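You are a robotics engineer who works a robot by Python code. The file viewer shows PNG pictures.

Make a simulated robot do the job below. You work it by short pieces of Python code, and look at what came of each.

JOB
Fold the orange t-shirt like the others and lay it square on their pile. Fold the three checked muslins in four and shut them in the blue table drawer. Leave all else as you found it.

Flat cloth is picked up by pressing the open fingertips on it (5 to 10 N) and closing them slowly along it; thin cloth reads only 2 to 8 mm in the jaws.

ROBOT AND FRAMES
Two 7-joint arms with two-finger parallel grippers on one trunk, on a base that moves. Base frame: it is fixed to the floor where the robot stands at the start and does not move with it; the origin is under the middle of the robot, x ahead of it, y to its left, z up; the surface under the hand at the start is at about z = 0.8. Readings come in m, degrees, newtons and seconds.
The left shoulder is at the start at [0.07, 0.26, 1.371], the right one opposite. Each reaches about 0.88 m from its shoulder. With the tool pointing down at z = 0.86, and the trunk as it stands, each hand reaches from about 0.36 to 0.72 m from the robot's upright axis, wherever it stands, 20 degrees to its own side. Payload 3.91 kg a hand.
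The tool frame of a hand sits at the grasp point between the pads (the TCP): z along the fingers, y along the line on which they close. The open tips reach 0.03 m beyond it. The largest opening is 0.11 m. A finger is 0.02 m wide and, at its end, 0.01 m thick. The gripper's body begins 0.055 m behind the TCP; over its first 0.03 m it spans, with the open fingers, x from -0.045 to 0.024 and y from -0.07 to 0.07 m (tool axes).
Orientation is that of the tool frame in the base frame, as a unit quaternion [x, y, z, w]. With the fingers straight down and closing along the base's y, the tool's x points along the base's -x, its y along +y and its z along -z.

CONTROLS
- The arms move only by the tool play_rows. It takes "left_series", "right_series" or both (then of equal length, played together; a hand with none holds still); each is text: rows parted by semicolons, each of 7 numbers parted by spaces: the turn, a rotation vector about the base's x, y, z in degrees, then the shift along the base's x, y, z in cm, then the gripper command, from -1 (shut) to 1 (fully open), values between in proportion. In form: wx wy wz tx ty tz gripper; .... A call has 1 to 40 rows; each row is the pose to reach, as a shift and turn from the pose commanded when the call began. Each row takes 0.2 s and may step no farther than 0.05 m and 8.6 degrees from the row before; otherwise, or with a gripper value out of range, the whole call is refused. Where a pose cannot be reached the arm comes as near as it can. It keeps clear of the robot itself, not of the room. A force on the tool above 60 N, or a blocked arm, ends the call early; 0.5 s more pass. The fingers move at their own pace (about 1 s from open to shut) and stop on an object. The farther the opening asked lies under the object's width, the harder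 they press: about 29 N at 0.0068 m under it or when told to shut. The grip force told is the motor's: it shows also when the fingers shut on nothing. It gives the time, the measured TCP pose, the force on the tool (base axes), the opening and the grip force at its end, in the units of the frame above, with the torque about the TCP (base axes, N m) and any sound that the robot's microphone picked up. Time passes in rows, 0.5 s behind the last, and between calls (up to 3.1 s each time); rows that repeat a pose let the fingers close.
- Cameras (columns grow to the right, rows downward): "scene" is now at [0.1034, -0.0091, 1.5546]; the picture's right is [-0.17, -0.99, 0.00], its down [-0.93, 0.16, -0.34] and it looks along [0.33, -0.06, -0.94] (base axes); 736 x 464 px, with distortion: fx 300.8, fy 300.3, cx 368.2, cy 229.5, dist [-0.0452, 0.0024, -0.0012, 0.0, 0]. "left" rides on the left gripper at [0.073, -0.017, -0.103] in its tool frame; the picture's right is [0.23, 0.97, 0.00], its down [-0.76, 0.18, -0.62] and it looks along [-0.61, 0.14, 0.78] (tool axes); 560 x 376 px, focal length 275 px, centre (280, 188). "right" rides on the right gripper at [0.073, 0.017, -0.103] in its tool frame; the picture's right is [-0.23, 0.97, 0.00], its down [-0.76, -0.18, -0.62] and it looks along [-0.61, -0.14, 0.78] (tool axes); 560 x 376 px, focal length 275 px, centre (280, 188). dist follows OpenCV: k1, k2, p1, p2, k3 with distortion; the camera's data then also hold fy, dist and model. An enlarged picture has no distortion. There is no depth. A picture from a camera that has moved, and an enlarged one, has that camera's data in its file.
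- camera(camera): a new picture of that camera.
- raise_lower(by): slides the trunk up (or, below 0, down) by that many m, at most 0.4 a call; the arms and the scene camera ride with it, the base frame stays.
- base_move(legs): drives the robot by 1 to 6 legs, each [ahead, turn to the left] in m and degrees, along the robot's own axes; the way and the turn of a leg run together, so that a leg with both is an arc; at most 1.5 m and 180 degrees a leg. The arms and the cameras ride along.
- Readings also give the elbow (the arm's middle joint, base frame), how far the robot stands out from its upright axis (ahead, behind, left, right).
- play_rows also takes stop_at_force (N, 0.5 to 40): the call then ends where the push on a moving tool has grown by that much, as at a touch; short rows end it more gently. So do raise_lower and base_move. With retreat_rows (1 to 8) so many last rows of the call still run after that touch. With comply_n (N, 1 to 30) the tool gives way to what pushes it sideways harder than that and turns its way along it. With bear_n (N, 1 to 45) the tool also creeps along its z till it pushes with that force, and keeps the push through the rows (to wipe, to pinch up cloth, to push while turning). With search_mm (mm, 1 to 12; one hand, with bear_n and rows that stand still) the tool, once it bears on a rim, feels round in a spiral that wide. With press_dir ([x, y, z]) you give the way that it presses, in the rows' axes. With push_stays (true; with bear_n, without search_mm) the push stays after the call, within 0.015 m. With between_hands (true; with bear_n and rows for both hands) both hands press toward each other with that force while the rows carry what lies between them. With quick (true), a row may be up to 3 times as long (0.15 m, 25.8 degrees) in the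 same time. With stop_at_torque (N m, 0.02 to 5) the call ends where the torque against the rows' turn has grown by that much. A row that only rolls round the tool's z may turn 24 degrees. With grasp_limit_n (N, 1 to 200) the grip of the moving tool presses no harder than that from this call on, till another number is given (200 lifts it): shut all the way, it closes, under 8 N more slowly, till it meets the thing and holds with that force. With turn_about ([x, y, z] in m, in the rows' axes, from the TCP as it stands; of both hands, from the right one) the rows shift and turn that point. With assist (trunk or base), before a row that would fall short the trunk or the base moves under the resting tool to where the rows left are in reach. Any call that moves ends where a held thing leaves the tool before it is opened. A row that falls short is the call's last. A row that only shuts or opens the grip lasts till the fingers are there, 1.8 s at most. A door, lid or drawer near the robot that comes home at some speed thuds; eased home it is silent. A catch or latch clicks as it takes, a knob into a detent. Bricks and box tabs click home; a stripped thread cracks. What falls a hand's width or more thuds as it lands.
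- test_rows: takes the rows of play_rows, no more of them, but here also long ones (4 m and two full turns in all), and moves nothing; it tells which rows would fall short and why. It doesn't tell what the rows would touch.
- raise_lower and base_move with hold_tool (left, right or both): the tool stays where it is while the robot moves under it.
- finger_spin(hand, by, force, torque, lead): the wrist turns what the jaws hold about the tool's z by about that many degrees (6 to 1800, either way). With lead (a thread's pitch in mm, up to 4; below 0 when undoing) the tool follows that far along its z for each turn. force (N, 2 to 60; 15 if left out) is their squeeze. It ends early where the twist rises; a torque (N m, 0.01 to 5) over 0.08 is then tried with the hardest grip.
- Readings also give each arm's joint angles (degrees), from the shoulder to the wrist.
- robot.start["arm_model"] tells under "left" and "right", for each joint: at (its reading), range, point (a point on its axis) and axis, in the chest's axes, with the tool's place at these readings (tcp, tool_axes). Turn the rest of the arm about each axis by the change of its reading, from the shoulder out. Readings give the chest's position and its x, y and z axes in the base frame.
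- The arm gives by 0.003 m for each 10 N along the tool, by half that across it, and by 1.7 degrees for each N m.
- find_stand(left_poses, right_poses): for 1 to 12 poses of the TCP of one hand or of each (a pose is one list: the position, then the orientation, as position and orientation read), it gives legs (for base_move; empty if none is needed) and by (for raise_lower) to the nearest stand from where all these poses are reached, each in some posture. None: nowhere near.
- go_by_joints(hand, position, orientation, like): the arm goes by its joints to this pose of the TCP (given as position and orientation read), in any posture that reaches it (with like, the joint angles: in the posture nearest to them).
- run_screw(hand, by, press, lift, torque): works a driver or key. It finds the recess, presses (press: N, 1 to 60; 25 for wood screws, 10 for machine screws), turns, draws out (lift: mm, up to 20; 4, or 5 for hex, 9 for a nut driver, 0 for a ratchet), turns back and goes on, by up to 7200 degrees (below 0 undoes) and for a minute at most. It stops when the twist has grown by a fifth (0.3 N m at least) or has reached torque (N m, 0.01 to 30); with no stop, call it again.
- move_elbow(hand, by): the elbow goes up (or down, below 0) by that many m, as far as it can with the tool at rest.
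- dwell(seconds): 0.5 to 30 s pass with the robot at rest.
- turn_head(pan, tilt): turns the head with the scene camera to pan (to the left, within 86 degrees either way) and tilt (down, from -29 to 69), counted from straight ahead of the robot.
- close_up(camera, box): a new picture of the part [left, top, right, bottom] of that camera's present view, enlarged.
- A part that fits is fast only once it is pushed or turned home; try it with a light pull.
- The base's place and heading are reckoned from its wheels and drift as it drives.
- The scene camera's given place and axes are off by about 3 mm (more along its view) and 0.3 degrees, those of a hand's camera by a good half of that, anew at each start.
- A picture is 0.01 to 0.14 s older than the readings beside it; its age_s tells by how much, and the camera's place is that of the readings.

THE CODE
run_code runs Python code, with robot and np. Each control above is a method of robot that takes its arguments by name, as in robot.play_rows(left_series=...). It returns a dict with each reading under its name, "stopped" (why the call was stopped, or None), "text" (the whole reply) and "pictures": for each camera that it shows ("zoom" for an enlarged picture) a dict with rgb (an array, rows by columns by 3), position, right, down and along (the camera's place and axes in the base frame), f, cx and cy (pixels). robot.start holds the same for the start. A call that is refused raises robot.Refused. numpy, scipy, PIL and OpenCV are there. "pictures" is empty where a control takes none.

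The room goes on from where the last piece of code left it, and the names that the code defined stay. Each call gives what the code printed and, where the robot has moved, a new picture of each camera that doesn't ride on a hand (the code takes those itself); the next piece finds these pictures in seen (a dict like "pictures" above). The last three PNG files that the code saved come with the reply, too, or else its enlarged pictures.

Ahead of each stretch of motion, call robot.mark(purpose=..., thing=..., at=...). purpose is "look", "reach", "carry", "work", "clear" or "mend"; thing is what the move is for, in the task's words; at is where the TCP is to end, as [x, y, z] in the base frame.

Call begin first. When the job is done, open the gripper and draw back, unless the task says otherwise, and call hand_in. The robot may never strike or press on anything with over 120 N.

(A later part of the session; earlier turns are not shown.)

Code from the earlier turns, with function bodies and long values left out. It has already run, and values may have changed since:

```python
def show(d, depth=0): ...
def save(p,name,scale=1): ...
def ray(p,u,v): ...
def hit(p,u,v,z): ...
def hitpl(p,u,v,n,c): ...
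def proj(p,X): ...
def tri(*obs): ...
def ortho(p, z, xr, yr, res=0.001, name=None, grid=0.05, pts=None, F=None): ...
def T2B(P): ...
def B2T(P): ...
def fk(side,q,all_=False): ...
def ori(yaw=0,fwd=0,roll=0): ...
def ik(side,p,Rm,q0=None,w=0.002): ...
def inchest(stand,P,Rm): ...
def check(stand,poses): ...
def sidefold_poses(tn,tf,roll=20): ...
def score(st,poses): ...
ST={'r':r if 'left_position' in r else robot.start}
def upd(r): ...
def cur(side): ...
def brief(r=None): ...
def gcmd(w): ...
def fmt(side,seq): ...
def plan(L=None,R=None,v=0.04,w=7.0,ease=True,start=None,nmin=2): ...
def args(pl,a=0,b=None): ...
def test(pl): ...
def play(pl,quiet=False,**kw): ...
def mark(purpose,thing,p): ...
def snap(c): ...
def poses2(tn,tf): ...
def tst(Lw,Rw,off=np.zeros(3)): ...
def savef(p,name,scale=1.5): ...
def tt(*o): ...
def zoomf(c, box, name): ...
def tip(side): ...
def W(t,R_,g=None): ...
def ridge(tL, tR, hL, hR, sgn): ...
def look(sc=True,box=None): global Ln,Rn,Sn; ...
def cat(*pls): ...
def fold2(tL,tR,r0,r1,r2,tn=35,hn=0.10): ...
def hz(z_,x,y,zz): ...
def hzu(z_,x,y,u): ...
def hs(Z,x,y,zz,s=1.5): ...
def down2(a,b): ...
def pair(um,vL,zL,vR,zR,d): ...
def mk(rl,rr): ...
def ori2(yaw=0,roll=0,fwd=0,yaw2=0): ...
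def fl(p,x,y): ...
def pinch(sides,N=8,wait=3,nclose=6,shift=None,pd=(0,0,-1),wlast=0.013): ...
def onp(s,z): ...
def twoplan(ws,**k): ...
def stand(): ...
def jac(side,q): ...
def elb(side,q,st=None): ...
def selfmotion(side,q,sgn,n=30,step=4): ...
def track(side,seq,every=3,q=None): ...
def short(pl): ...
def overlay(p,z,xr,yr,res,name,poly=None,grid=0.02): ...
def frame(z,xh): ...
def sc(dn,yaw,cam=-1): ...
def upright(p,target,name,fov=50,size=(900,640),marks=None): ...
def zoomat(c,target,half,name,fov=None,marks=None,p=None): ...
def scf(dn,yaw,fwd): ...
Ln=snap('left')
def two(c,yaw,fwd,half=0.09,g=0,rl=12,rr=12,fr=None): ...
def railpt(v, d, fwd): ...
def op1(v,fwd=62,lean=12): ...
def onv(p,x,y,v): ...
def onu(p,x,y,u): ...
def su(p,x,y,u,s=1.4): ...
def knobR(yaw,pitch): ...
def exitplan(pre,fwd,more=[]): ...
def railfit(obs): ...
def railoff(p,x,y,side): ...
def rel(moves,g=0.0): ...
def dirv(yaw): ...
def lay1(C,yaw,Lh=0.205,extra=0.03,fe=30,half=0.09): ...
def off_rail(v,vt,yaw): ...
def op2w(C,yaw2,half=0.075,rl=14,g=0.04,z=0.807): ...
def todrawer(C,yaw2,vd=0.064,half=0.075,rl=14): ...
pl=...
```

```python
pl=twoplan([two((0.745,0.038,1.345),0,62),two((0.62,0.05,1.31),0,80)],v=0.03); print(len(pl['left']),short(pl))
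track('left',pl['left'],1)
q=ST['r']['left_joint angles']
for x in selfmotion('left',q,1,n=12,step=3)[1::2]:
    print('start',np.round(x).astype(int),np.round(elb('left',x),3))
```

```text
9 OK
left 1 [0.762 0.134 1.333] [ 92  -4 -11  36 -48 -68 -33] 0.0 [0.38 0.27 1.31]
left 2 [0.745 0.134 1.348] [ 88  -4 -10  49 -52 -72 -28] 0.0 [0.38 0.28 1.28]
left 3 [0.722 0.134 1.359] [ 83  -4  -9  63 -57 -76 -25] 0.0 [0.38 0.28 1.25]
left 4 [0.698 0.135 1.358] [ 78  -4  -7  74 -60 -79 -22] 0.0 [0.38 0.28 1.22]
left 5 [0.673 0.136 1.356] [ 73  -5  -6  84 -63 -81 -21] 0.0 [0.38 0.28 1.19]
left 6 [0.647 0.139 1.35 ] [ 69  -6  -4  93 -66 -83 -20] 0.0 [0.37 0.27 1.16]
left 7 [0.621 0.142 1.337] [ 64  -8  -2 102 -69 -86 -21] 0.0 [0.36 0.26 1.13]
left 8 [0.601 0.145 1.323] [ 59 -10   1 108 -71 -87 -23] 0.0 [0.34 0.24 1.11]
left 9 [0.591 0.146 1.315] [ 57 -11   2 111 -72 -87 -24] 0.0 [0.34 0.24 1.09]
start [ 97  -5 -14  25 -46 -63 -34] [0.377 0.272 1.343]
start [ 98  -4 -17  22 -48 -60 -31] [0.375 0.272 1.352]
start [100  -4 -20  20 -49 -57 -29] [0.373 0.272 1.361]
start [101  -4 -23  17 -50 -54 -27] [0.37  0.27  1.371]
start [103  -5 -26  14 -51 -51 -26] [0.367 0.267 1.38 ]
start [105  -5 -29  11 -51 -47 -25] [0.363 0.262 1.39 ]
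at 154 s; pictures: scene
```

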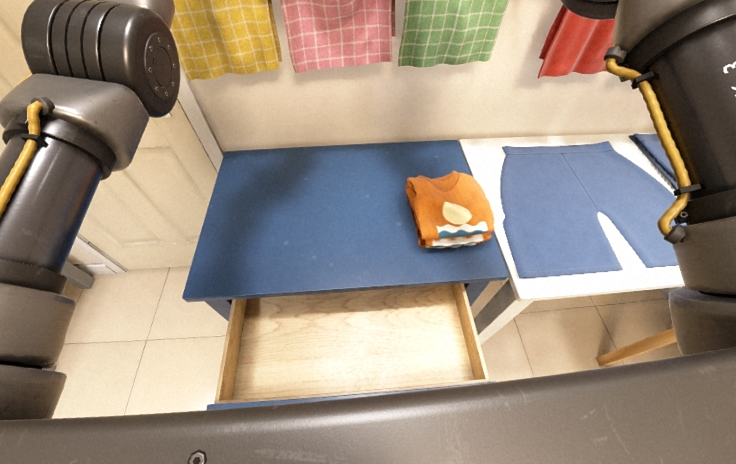

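```python
pl=twoplan([two((0.745,0.038,1.345),0,62)],v=0.02)
pl=cat({s:[(*cur(s),0.0)]*2 for s in pl},pl); s=short(pl); print(s)
mark('carry','pink muslin',two((0.45,0.1,0.815),0,30)[0][0])
r=play(pl,grasp_limit_n=200); look()
for s,sg in (('left',1),('right',-1)):
    q=ST['r'][s+'_joint angles']
    for x in selfmotion(s,q,sg,n=36,step=5)[2::4]: print(s,np.round(x).astype(int),np.round(elb(s,x),3))
```

```text
OK
t 156.0 stopped None base [-0.0418, 0.069, -21.6] chest z 1.269
  left [0.7195 0.1348 1.3582] z [ 0.86 -0.21 -0.47] y [ 0.48 -0.    0.88] F [0.4 0.6 0.2] open 0.0018 gf 29.0 q [ 83  -3  -9  63 -60 -76 -22] el [0.39 0.28 1.25]
  right [ 0.7193 -0.0579  1.3579] z [ 0.86  0.21 -0.46] y [-0.47  0.   -0.88] F [-0.7 -0.3  0.4] open 0.0021 gf 28.6 q [ 126   14 -116   70  -42   -8   56] el [ 0.32 -0.27  1.48]
  > left joints allow a turn about the tool's z of: [250.0, -310.0]
  > right joints allow a turn about the tool's z of: [320.0, -250.0]
left [ 86   0 -16  61 -65 -70 -12] [0.386 0.302 1.27 ]
left [ 90   4 -27  59 -68 -61   0] [0.385 0.323 1.295]
left [ 94   8 -40  59 -69 -51  10] [0.381 0.341 1.322]
left [ 99  11 -54  60 -67 -41  19] [0.375 0.355 1.349]
left [105  13 -68  61 -64 -32  27] [0.366 0.365 1.377]
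left [111  14 -82  63 -59 -23  36] [0.355 0.369 1.407]
left [117  13 -96  65 -53 -16  44] [0.343 0.367 1.436]
left [ 123   12 -110   67  -46   -9   53] [0.329 0.359 1.464]
left [ 128    9 -123   69  -37   -4   62] [0.314 0.345 1.489]
right [ 121   16 -105   69  -47  -12   49] [ 0.331 -0.283  1.454]
right [115  17 -92  67 -54 -18  41] [ 0.345 -0.289  1.425]
right [109  16 -77  65 -60 -26  33] [ 0.357 -0.288  1.395]
right [103  15 -63  64 -65 -34  25] [ 0.368 -0.282  1.365]
right [ 97  13 -49  62 -68 -44  17] [ 0.377 -0.27   1.336]
right [ 92   9 -36  61 -70 -53   8] [ 0.383 -0.253  1.309]
right [ 88   5 -23  62 -70 -63  -2] [ 0.386 -0.232  1.284]
right [ 84   1 -11  63 -66 -72 -14] [ 0.387 -0.208  1.26 ]
right [ 81  -4  -3  66 -58 -79 -28] [ 0.385 -0.185  1.239]
at 157 s; pictures: scene, L.png, R.png
```

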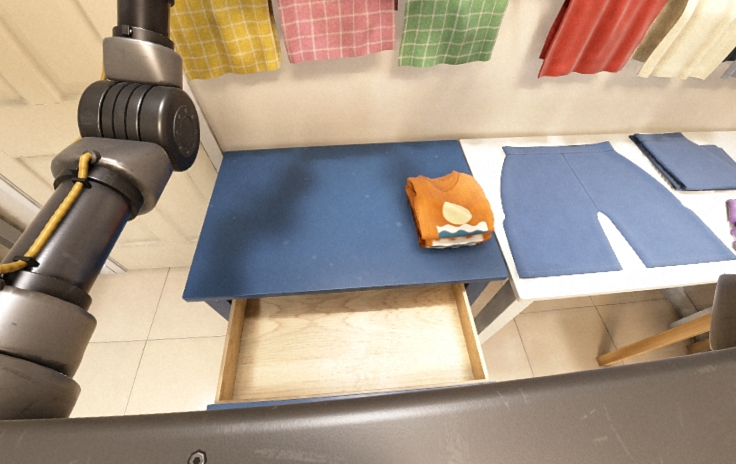

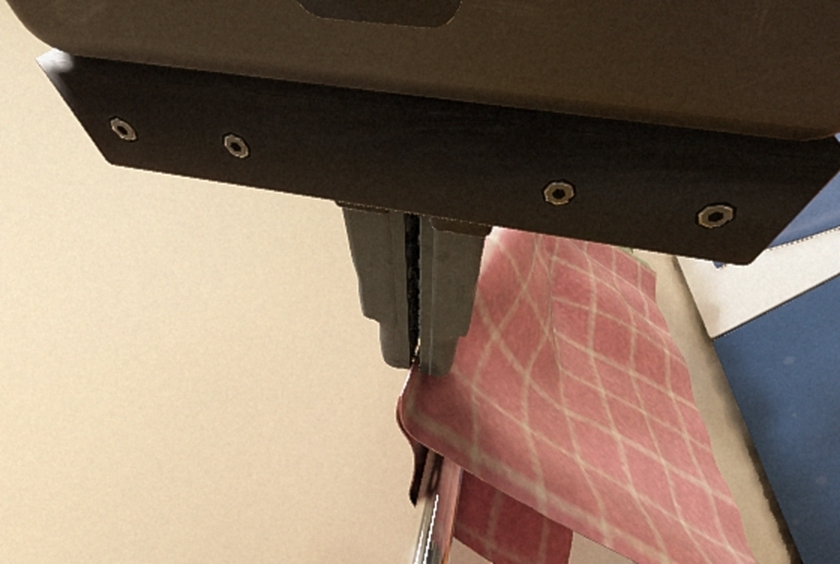

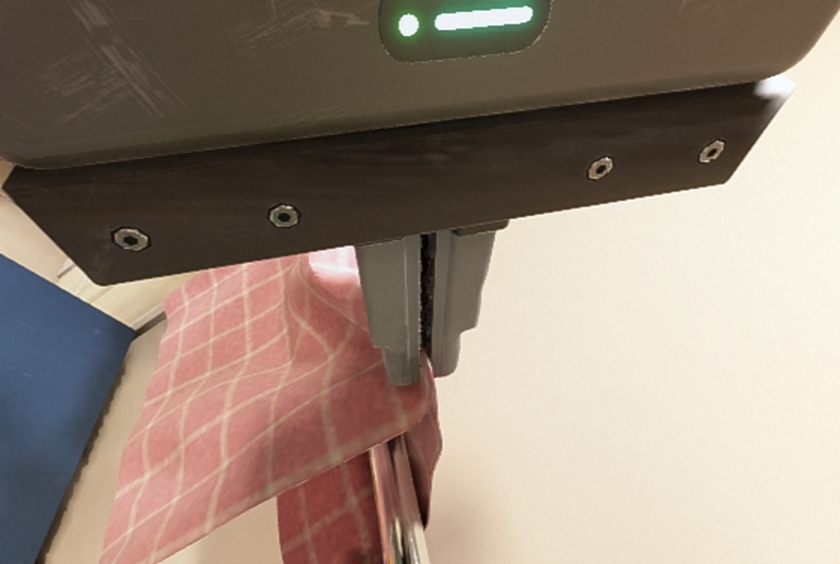

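```python
r=upd(robot.move_elbow(hand='left',by=0.12)); brief(r)
def off_rail2(v,vt,yaw): return [two((0.61,v*0.7+vt*0.3,1.32),0,58),two((0.60,(v+vt)/2,1.19),yaw*0.5,50)]
for yaw,C in ((0,(0.52,0.08)),(45,(0.53,0.18)),(35,(0.53,0.16)),(25,(0.53,0.14))):
  for yaw2 in ([yaw+90,yaw-90] if yaw==0 else [yaw-90*np.sign(yaw)]):
    l1=lay1(C,yaw); vt=(l1[0][0][0][1]+l1[0][1][0][1])/2
    a=twoplan(off_rail2(0.038,vt,yaw)+l1)
    st={s:a[s][-1] for s in a}
    up=two((C[0]-0.04,C[1],0.90),(yaw+yaw2)/2,15,0.085,0.04)
    b=twoplan([up,op2w(C,yaw2,z=0.85),op2w(C,yaw2)]+todrawer(C,yaw2),start=st)
    print(yaw,yaw2,len(a['left']),short(a),'||',len(b['left']),short(cat(a,b)))
```

```text
t 159.2 stopped None base [-0.0418, 0.069, -21.6] chest z 1.2705
  left [0.7195 0.1349 1.358 ] z [ 0.86 -0.21 -0.46] y [ 0.47 -0.    0.88] F [0.3 0.6 0.5] open 0.0018 gf 29.4 q [104  13 -66  62 -64 -34  26] el [0.37 0.36 1.37]
  right [ 0.7195 -0.0577  1.3574] z [ 0.86  0.21 -0.46] y [-0.47  0.   -0.88] F [-0.8 -0.1  0.3] open 0.0021 gf 29.0 q [ 125   14 -116   70  -41   -8   56] el [ 0.32 -0.28  1.48]
0 90 21 OK || 45 left 18.. 24 joint 5, 7 at its end (1 is at the shoulder); short by 0.005 m and 3.0 degrees | right 18.. 22 joint 3 at its end (1 is at the shoulder); short by 0.032 m and 14.0 degrees
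0 -90 21 OK || 45 left 18.. 22 joint 3 at its end (1 is at the shoulder); short by 0.023 m and 10.0 degrees | right 18.. 24 joint 5, 7 at its end (1 is at the shoulder); short by 0.005 m and 3.0 degrees
45 -45 24 OK || 41 OK
35 -55 23 OK || 41 left 20.. 21 joint 3 at its end (1 is at the shoulder); short by 0.005 m and 1.0 degrees
25 -65 22 OK || 42 left 19.. 22 joint 3 at its end (1 is at the shoulder); short by 0.008 m and 3.0 degrees
at 160 s; pictures: scene
```

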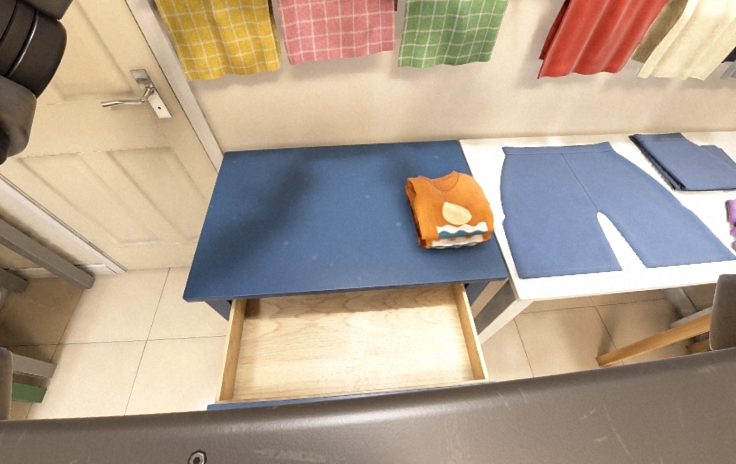

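```python
C1=(0.53,0.18); l1=lay1(C1,45); vt=(l1[0][0][0][1]+l1[0][1][0][1])/2
pl=twoplan([two((0.60,0.06,1.32),0,58),two((0.585,0.16,1.19),22,50),l1[0]],v=0.032); s=short(pl); print(s,len(pl['left']))
if s=='OK':
    mark('carry','pink muslin',l1[-1][0][0])
    r=play(pl); z=look(box=[130,20,430,260])
```

```text
OK 19
t 164.5 stopped None base [-0.0418, 0.069, -21.6] chest z 1.2692
  left [0.5484 0.3348 1.0675] z [ 0.61  0.32 -0.73] y [0.53 0.53 0.67] F [ 0.1  0.  -0.1] open 0.0018 gf 29.4 q [ 115   23 -130  110  -71  -28  126] el [0.34 0.43 1.4 ]
  right [0.6847 0.1982 1.0674] z [ 0.32  0.61 -0.72] y [-0.53 -0.52 -0.67] F [-0.2 -0.5  0. ] open 0.0021 gf 28.8 q [  91  -21 -131   17  -19   40   32] el [ 0.35 -0.05  1.26]
  > left joints allow a turn about the tool's z of: [300.0, -50.0]
  > right joints allow a turn about the tool's z of: [140.0, -220.0]
at 165 s; pictures: scene, L.png, R.png, Z.png
```

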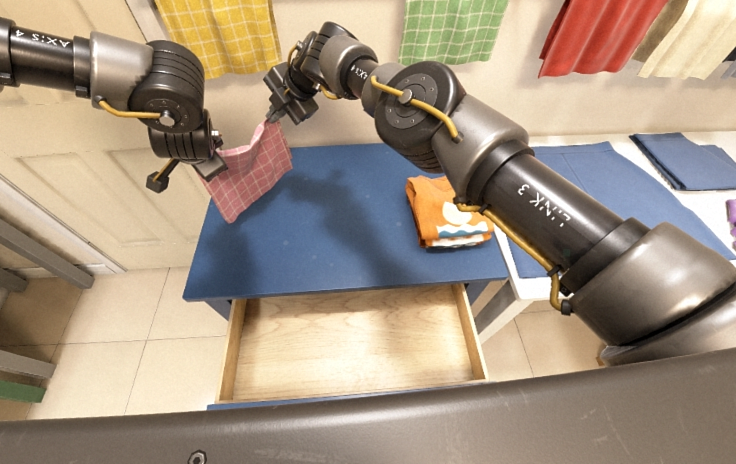

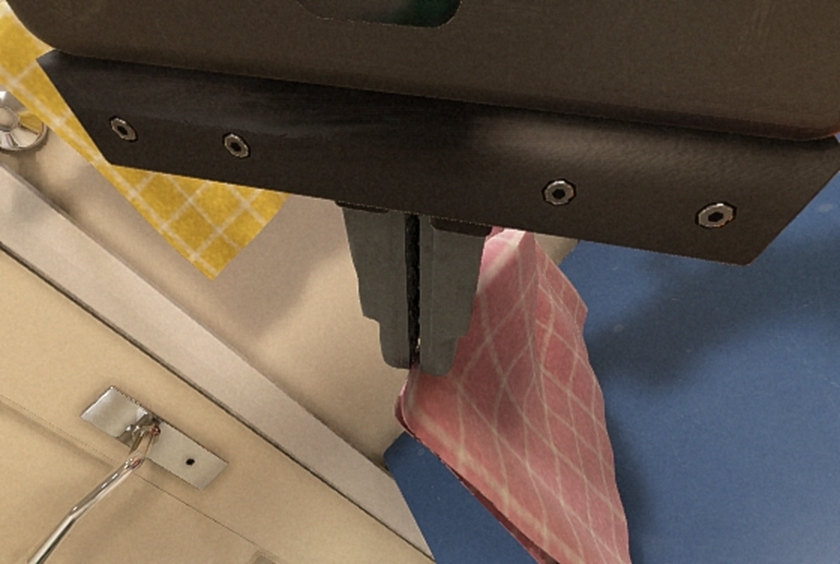

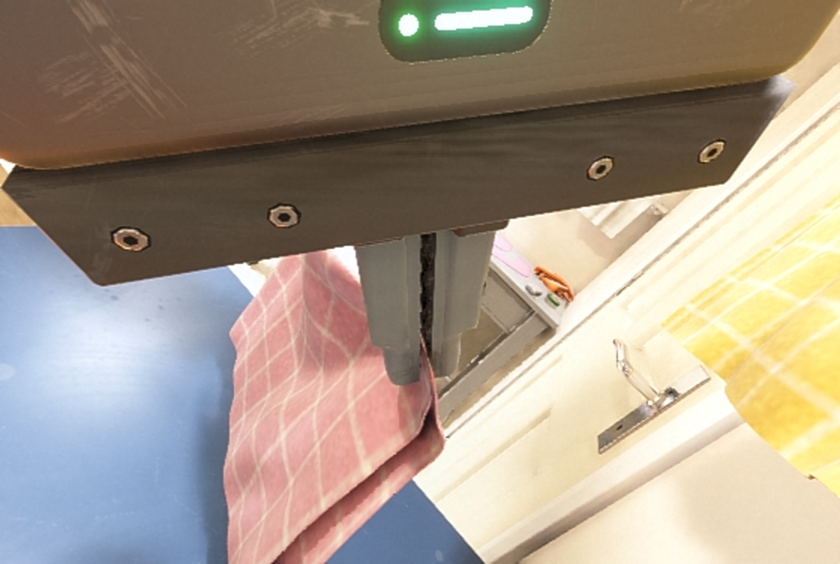

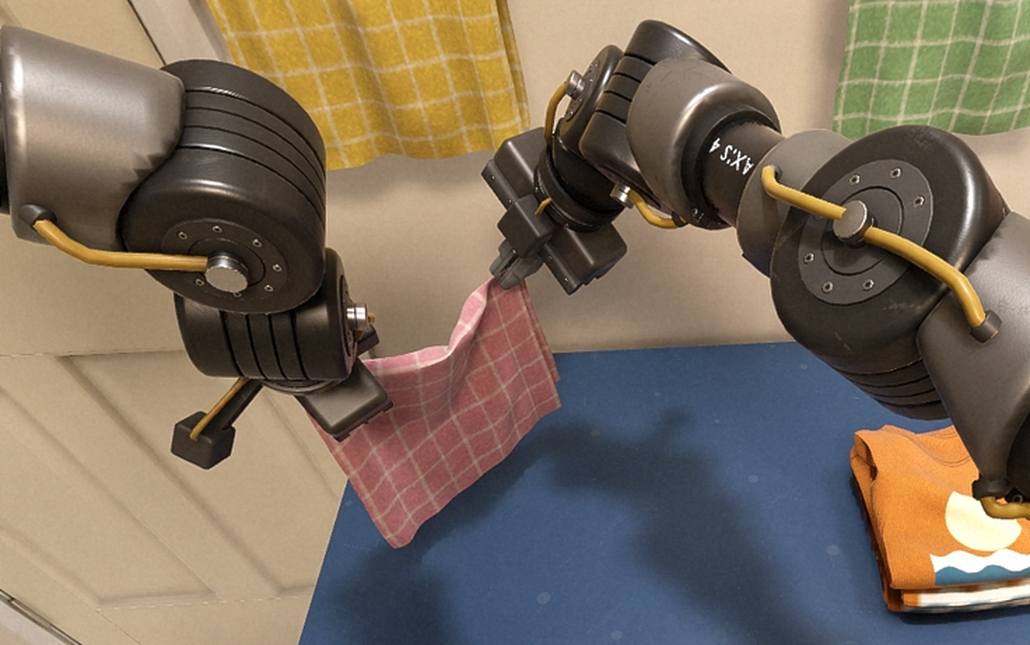

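```python
l1=lay1(C1,45,half=0.0955)
pl=twoplan(l1[1:],v=0.025); s=short(pl); print(s,len(pl['left']))
if s=='OK':
    mark('work','pink muslin',l1[-1][0][0])
    r=play(pl); z=look(box=[180,120,440,310])
```

```text
OK 16
t 168.8 stopped None base [-0.0418, 0.069, -21.6] chest z 1.2692
  left [0.3767 0.1709 0.8391] z [ 0.49  0.2  -0.85] y [0.61 0.61 0.5 ] F [0.1 0.4 0.7] open 0.0018 gf 29.0 q [  86   -8 -137  112  -77  -39  170] el [0.38 0.24 1.22]
  right [0.5211 0.0281 0.8392] z [ 0.2   0.49 -0.85] y [-0.61 -0.62 -0.5 ] F [-0.  -0.4 -0.1] open 0.0021 gf 28.8 q [ 70  17 -97  77 -41  -8   4] el [ 0.35 -0.29  1.14]
  > left joints allow a turn about the tool's z of: [340.0, 0.0]
  > right joints allow a turn about the tool's z of: [230.0, -200.0]
at 169 s; pictures: scene, L.png, R.png, Z.png
```

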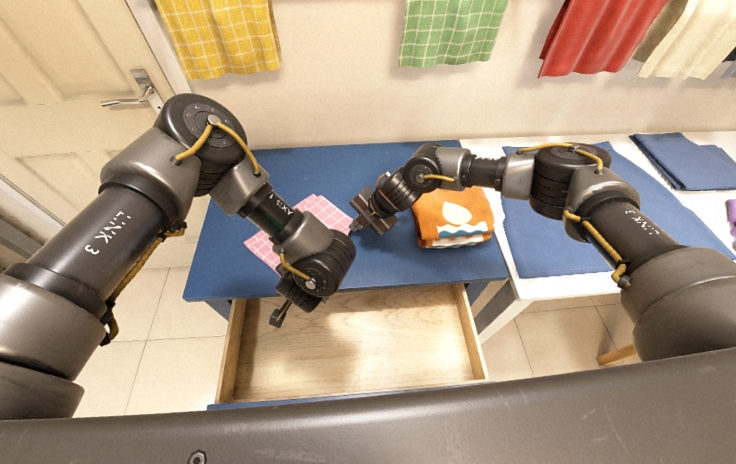

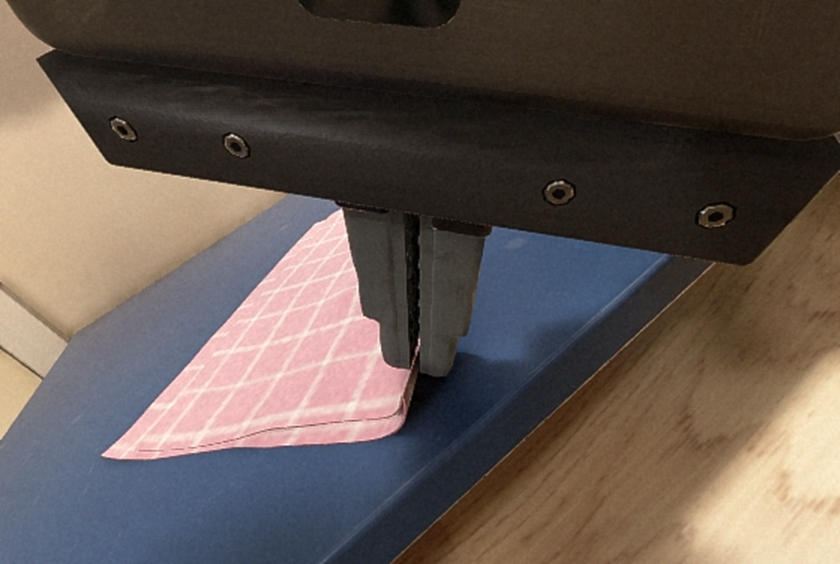

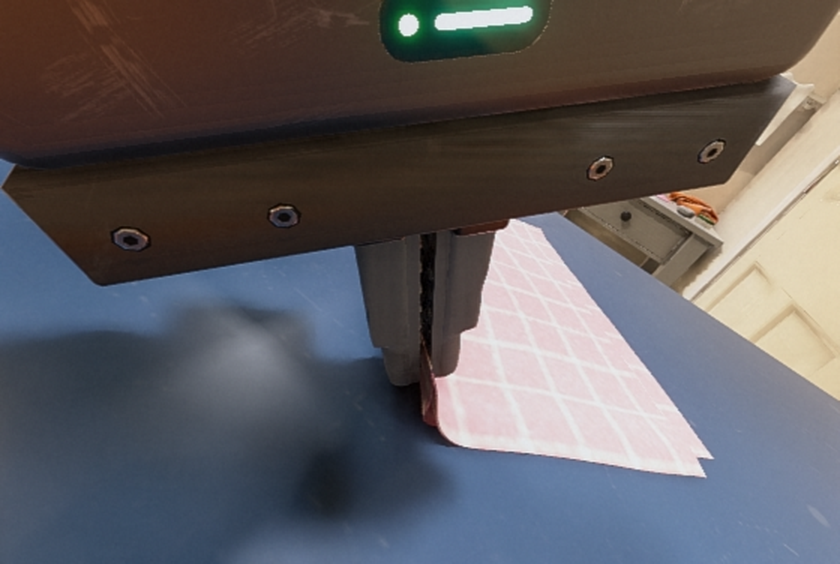

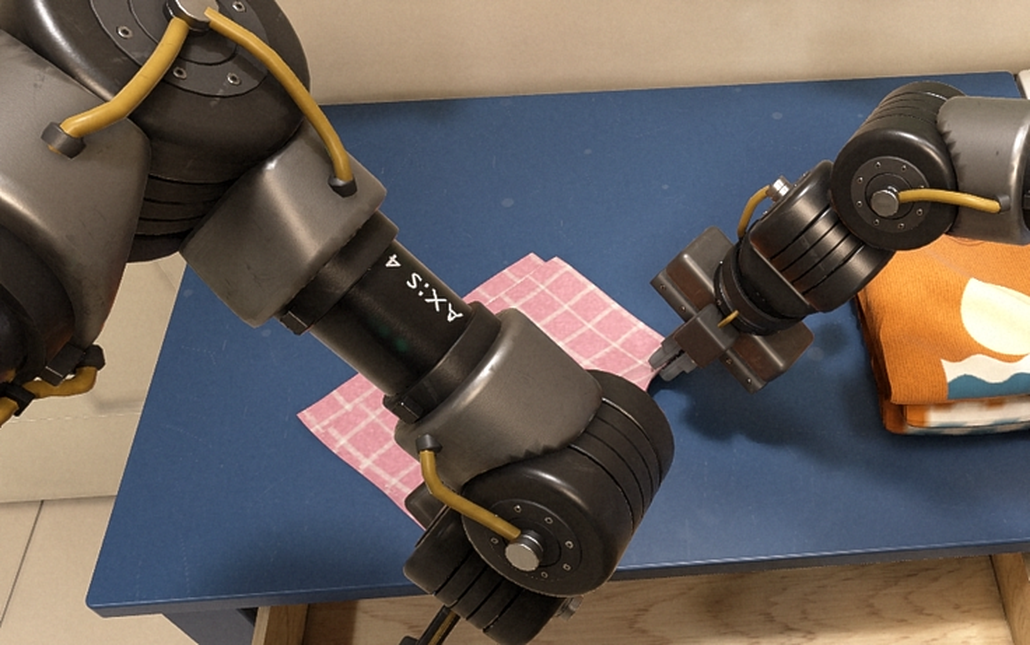

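```python
print(hs(z,297,413,0.802,1.4),hs(z,533,253,0.802,1.4),hs(z,555,257,0.803,1.4),hz(Ln,101,456,0.802),hz(Ln,400,432,0.802),hz(Rn,713,458,0.802),hz(Rn,706,476,0.803),hz(Rn,450,443,0.803))
def release_plan(nxt,g1=0.014,back=0.02):
    cs={s:cur(s) for s in ('left','right')}
    a={s:[(cs[s][0],cs[s][1],g1)] for s in cs}
    w0=tuple((cs[s][0]-back*cs[s][1][:,2],cs[s][1],0.024) for s in ('left','right'))
    return cat(a,twoplan([w0]+nxt,start={s:a[s][-1] for s in a}))
C=C1
pl=release_plan([two((C[0]-0.05,C[1]-0.04,0.875),10,18,0.09,0.04),op2w(C,-45,z=0.85)])
s=short(pl); print(s,len(pl['left'])); track('left',pl['left'],4); track('right',pl['right'],4)
```

```text
[0.511 0.335 0.802] [0.665 0.151 0.802] [0.657 0.132 0.803] [0.514 0.336 0.802] [0.377 0.199 0.802] [0.667 0.142 0.802] [0.659 0.12  0.803] [0.556 0.028 0.803]
OK 19
left 1 [0.377 0.171 0.839] [  86   -8 -137  112  -77  -39  170] 0.0 [0.38 0.24 1.22]
left 5 [0.391 0.191 0.886] [  90    6 -127  121  -75  -42  152] 0.0 [0.39 0.32 1.25]
left 9 [0.46  0.234 0.903] [  94   30 -123  111  -45  -23   79] 0.0 [0.35 0.48 1.28]
left 13 [0.517 0.237 0.901] [  95   26 -125   89  -42    6   48] 0.0 [0.36 0.45 1.28]
left 17 [0.573 0.238 0.886] [  93   10 -138   56  -41   39   21] 0.0 [0.38 0.35 1.26]
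left 19 [0.588 0.238 0.879] [  90    3 -147   43  -39   51   15] 0.0 [0.39 0.31 1.24]
right 1 [0.521 0.028 0.839] [ 70  17 -97  77 -41  -9   4] 0.0 [ 0.35 -0.29  1.14]
right 5 [0.503 0.024 0.886] [ 74  19 -94  88 -50 -17  22] 0.0 [ 0.36 -0.3   1.16]
right 9 [0.487 0.046 0.903] [ 75  11 -91  88 -67 -25  61] 0.0 [ 0.37 -0.25  1.17]
right 13 [0.477 0.074 0.901] [ 74   3 -88  81 -75 -26  87] 0.0 [ 0.37 -0.2   1.17]
right 17 [0.472 0.11  0.886] [ 71  -3 -84  72 -77 -27 107] 0.0 [ 0.36 -0.16  1.15]
right 19 [0.472 0.122 0.879] [ 70  -5 -84  68 -76 -27 111] 0.0 [ 0.36 -0.15  1.15]
at 169 s; pictures: scene
```

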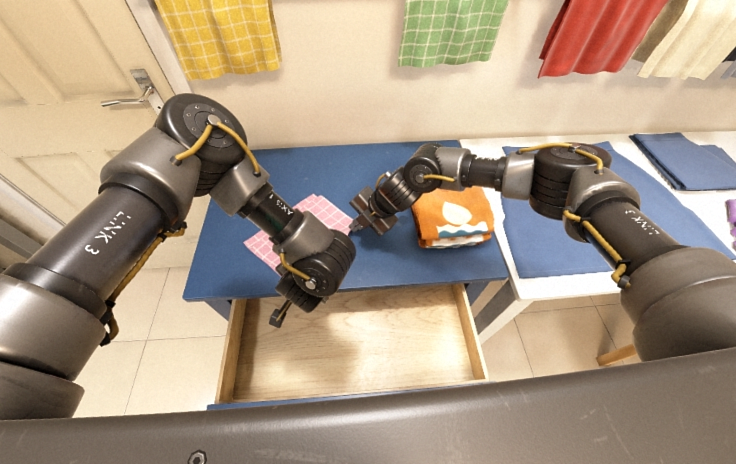

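```python
C=(0.522,0.174)
pl=release_plan([two((C[0]-0.045,C[1]-0.035,0.875),10,18,0.09,0.036),op2w(C,-47,z=0.85,g=0.036)])
s=short(pl); print(s)
if s=='OK':
    mark('reach','pink muslin',op2w(C,-47)[0][0])
    r=play(pl); z=look(box=[200,140,420,300])
```

```text
OK
t 173.6 stopped None base [-0.0418, 0.069, -21.6] chest z 1.2699
  left [0.5828 0.23   0.88  ] z [-0.18 -0.16 -0.97] y [ 0.68 -0.73 -0.  ] F [0.  0.5 0.1] open 0.0359 gf 0.0 q [  87    2 -139   38  -53   48    2] el [0.38 0.3  1.23]
  right [0.4621 0.1183 0.879 ] z [ 0.18  0.16 -0.97] y [-0.68  0.73 -0.  ] F [-0.2 -0.2  0. ] open 0.0361 gf 0.0 q [ 75  -4 -94  74 -71 -22 121] el [ 0.37 -0.15  1.17]
  > left joints allow a turn about the tool's z of: [180.0, -190.0]
  > right joints allow a turn about the tool's z of: [60.0, -320.0]
at 174 s; pictures: scene, L.png, R.png, Z.png
```

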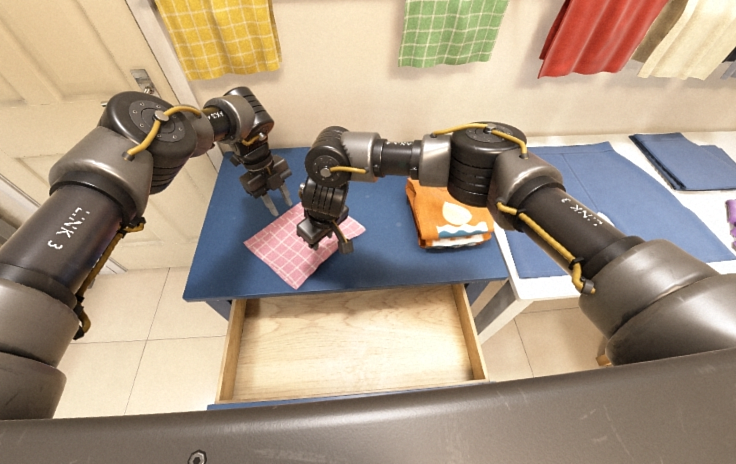

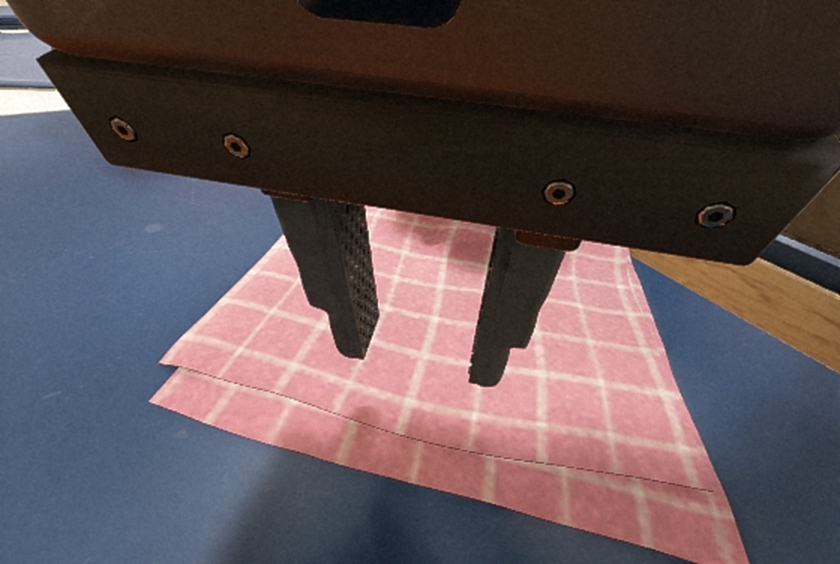

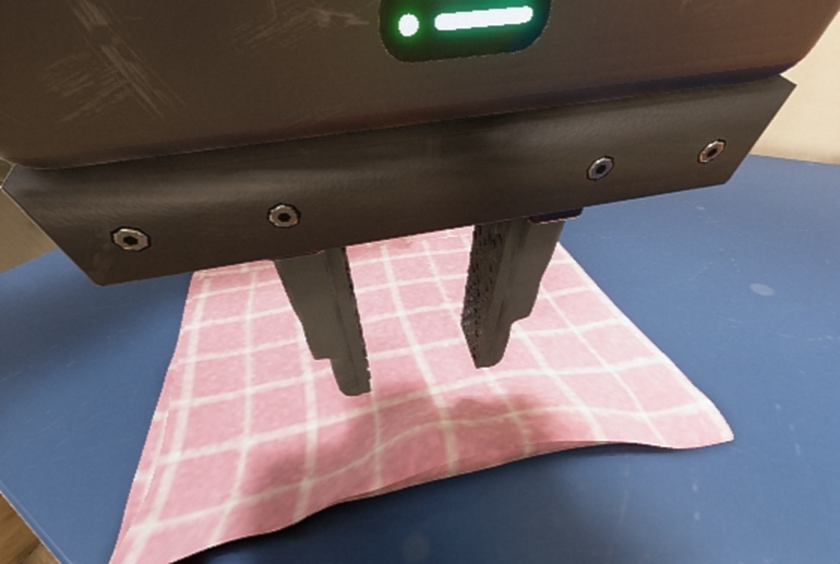

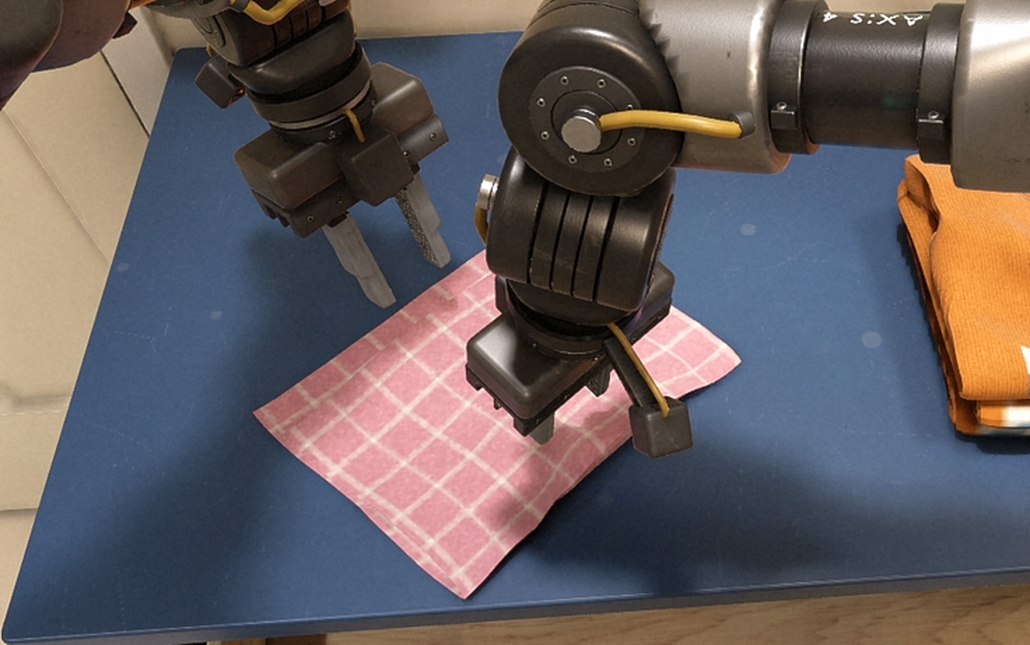

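```python
A_=hs(z,253,413,0.802,1.4); B_=hs(z,466,599,0.803,1.4); D_=hs(z,741,360,0.803,1.4)
print(A_,B_,D_,'far-right lower/upper',hz(Ln,149,402,0.802),hz(Ln,160,363,0.803),'near right',hz(Rn,733,437,0.803))
print('upper far edge',hz(Ln,420,440,0.803),hz(Ln,713,491,0.803),'lower',hz(Ln,420,481,0.802),'fold',hz(Rn,440,478,0.804))
print('thick mid line',hz(Ln,408,428,0.803),hz(Ln,440,262,0.803),hz(Rn,452,450,0.805),hz(Rn,400,300,0.803))
print(ortho(Ln,0.803,(0.36,0.70),(0.0,0.36),res=0.0005,name='O1.png',F=T2B,grid=0.05) is None, ortho(Rn,0.803,(0.36,0.70),(0.0,0.36),res=0.0005,name='O2.png',F=T2B,grid=0.05) is None)
```

```text
[0.51  0.335 0.802] [0.363 0.187 0.803] [0.523 0.008 0.803] far-right lower/upper [0.668 0.152 0.802] [0.661 0.132 0.803] near right [0.521 0.011 0.803]
upper far edge [0.578 0.232 0.803] [0.491 0.313 0.803] lower [0.587 0.246 0.802] fold [0.45  0.107 0.804]
thick mid line [0.579 0.224 0.803] [0.492 0.13  0.803] [0.462 0.107 0.805] [0.533 0.177 0.803]
False False
at 174 s; pictures: O1.png, O2.png
```

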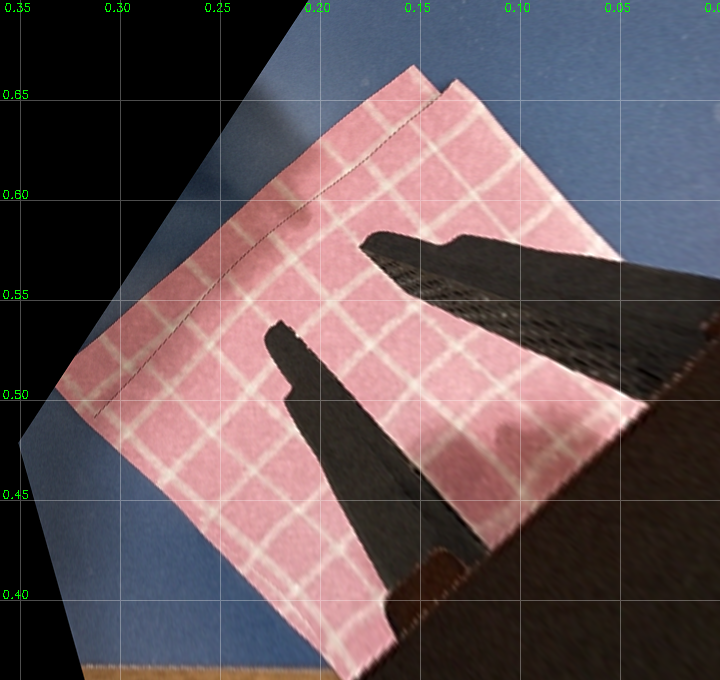

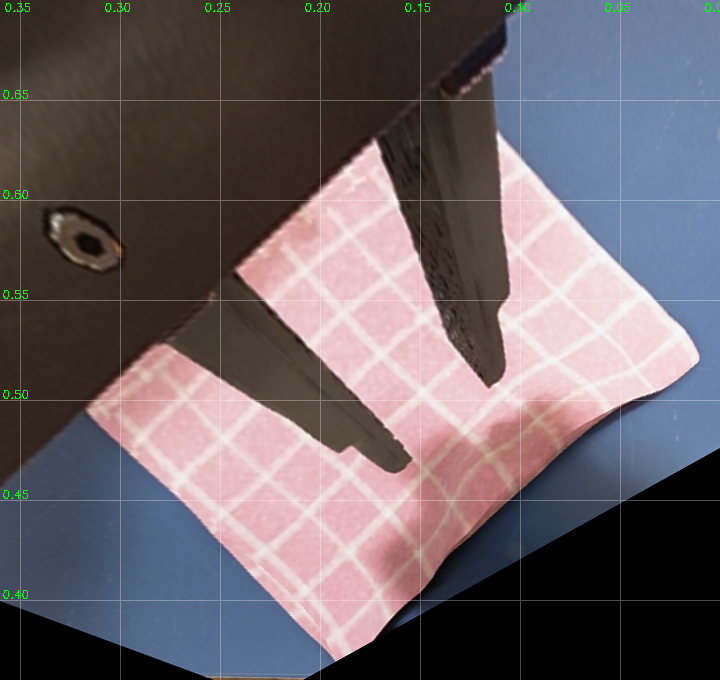

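```python
C=(0.516,0.1695); Y2=-45.8; H2=0.069; RL2=11
pl=twoplan([op2w(C,Y2,H2,RL2,0.036,z=0.808)],v=0.02); s=short(pl); print(s)
if s=='OK':
    mark('reach','pink muslin',op2w(C,Y2,H2,RL2)[0][0])
    r=play(pl)
    r=pinch(['left','right'],N=7,wait=4,nclose=5); z=look(box=[200,140,420,300])
```

```text
OK
t 175.6 stopped None base [-0.0418, 0.069, -21.6] chest z 1.2696
  left [0.5693 0.2213 0.8366] z [-0.13 -0.14 -0.98] y [ 0.7  -0.72  0.  ] F [-0.   0.6  0.3] open 0.0359 gf 0.0 q [  83    4 -130   40  -55   36    1] el [0.38 0.31 1.2 ]
  right [0.4618 0.1169 0.8378] z [ 0.14  0.14 -0.98] y [-0.7   0.71 -0.  ] F [-0.1 -0.3  0.2] open 0.0361 gf 0.0 q [ 72  -6 -96  66 -68 -20 114] el [ 0.36 -0.14  1.15]
  > left joints allow a turn about the tool's z of: [190.0, -190.0]
  > right joints allow a turn about the tool's z of: [70.0, -320.0]
t 179.9 stopped None base [-0.0418, 0.069, -21.6] chest z 1.2697
  left [0.5695 0.2205 0.8333] z [-0.13 -0.14 -0.98] y [ 0.7  -0.72  0.  ] F [-0.8 -0.1  6.5] open 0.0086 gf 27.3 q [  82    2 -131   38  -55   37    1] el [0.38 0.3  1.2 ]
  right [0.4617 0.1172 0.8326] z [ 0.14  0.14 -0.98] y [-0.7   0.72  0.  ] F [-0.5 -1.2  8.9] open 0.0 gf 23.0 q [ 71  -6 -96  65 -67 -20 113] el [ 0.36 -0.14  1.15]
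  > left joints allow a turn about the tool's z of: [190.0, -190.0]
  > right joints allow a turn about the tool's z of: [80.0, -320.0]
at 180 s; pictures: scene, L.png, R.png, Z.png
```

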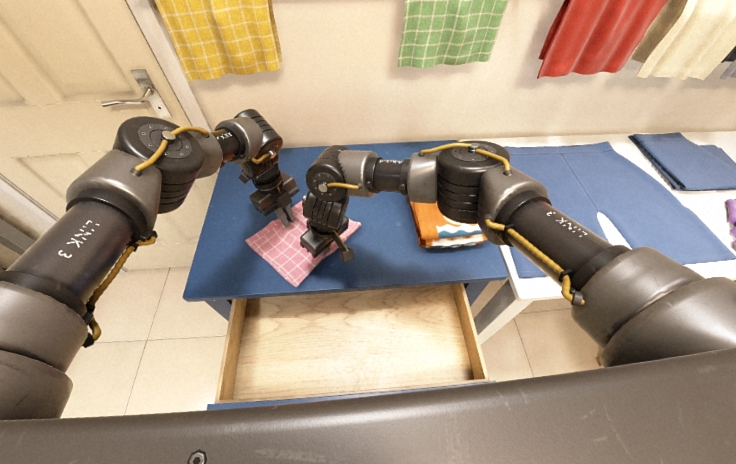

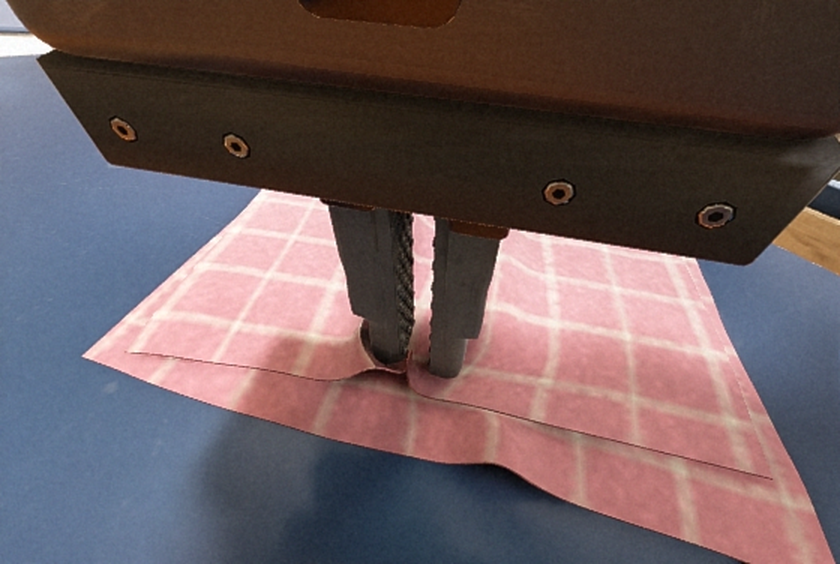

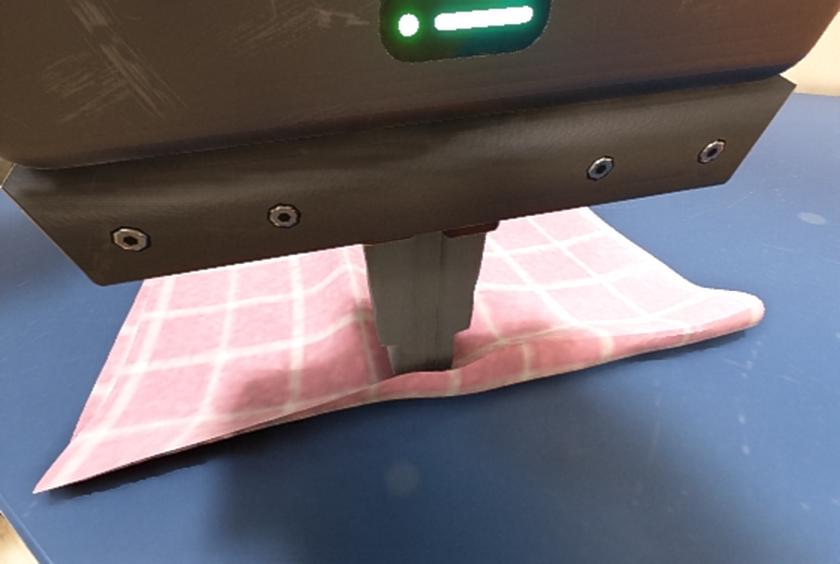

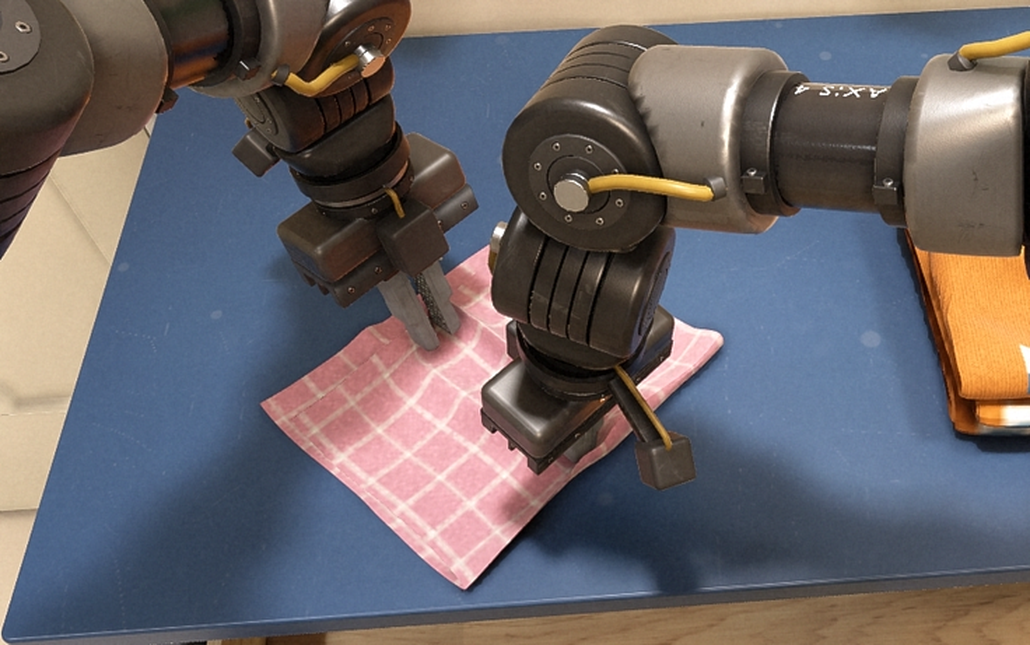

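```python
zl=zoomf('left',[310,290,520,430],'L.png'); zr2=zoomf('right',[320,290,530,430],'R.png')
z2=robot.close_up(camera='scene',box=[270,200,350,260])['pictures']['zoom']; save(z2,'Z.png',1.4)
```

```text
at 180 s; pictures: L.png, R.png, Z.png
```

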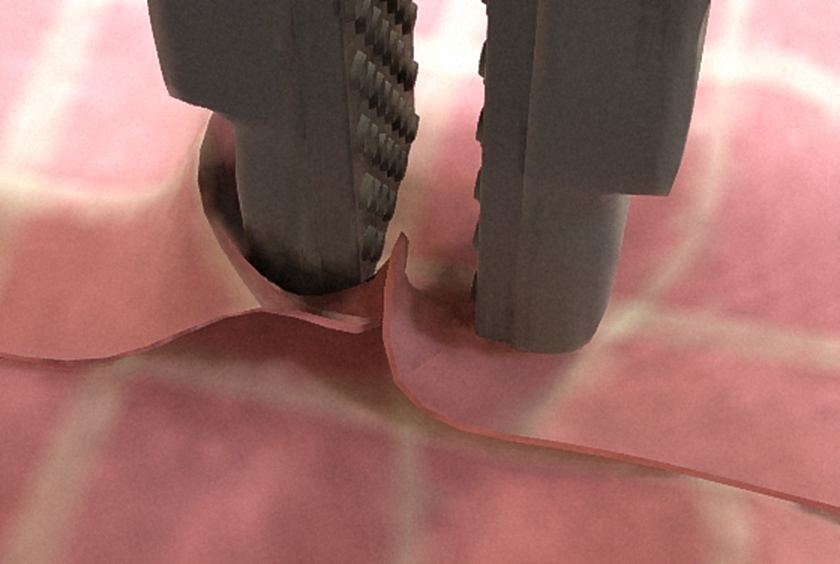

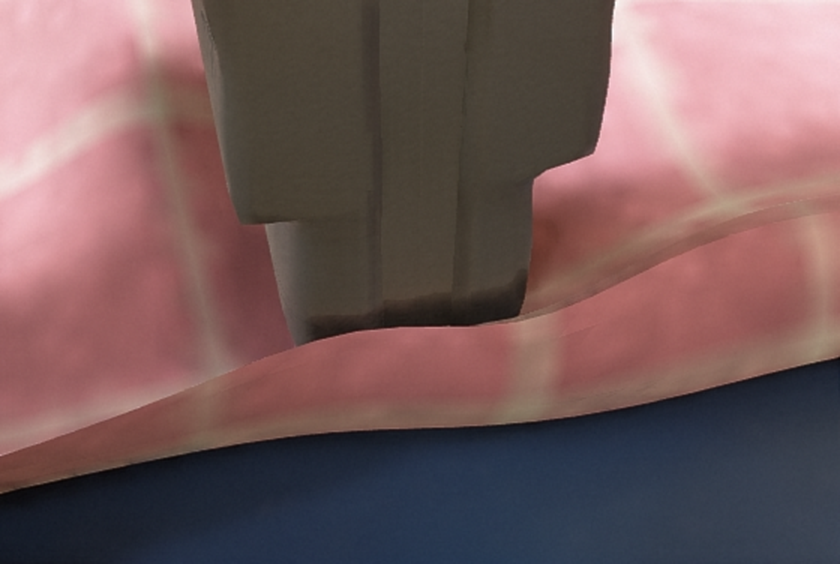

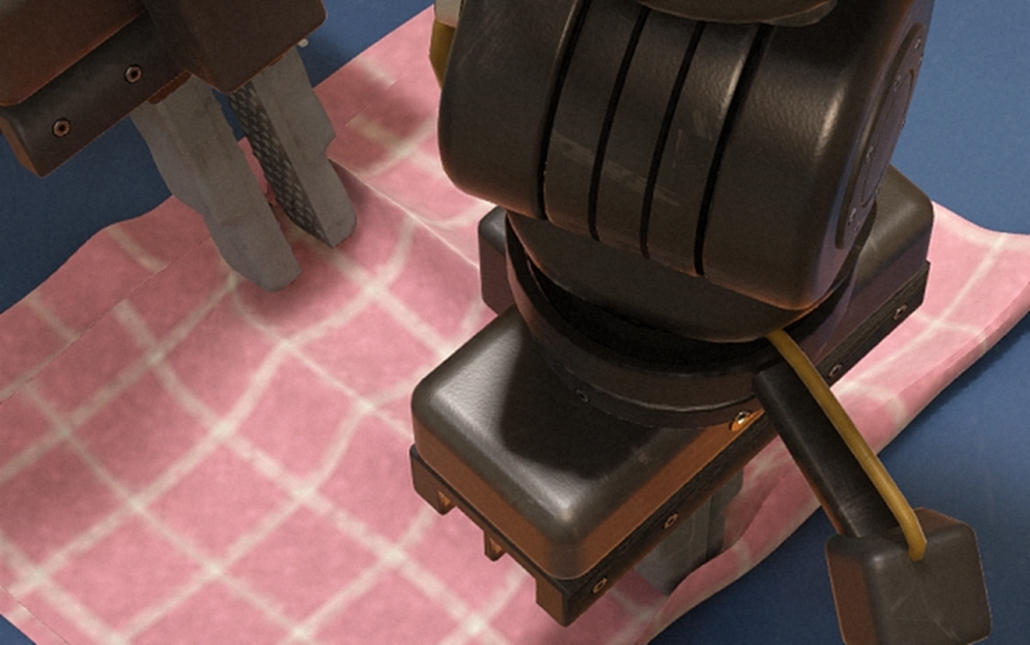

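```python
d2=dirv(Y2+90)
tR=np.array([C[0],C[1],0])-d2*(H2-0.012)+[0,0,0.822]
Rw=W(tR,ori2(90,4,0,Y2),0.05)
pL,RL_=cur('left'); pR,RR=cur('right')
pl=plan(L=[(pL+[0,0,0.004],RL_,0.0),(pL+[0,0,0.014],RL_,0.0)],R=[(pR+[0,0,0.014],RR,0.0),Rw],v=0.012); s=short(pl); print(s,len(pl['left']))
if s=='OK':
    mark('mend','pink muslin',Rw[0]-[0,0,0.018])
    r=play(pl); z=look(box=[230,170,390,290])
```

```text
OK 5
t 181.6 stopped None base [-0.0418, 0.069, -21.7] chest z 1.2696
  left [0.5695 0.2211 0.8437] z [-0.14 -0.13 -0.98] y [ 0.7  -0.72  0.  ] F [-0.1  0.7  0.1] open 0.0021 gf 8.2 q [  83    4 -130   41  -56   35    1] el [0.38 0.31 1.21]
  right [0.4748 0.1274 0.8483] z [ 0.05  0.05 -1.  ] y [-0.7   0.71 -0.  ] F [-0.1 -0.4  0. ] open 0.0504 gf 0.0 q [ 74 -15 -97  48 -74 -11 108] el [ 0.35 -0.08  1.17]
  > left joints allow a turn about the tool's z of: [190.0, -190.0]
  > right joints allow a turn about the tool's z of: [80.0, -190.0]
at 182 s; pictures: scene, L.png, R.png, Z.png
```

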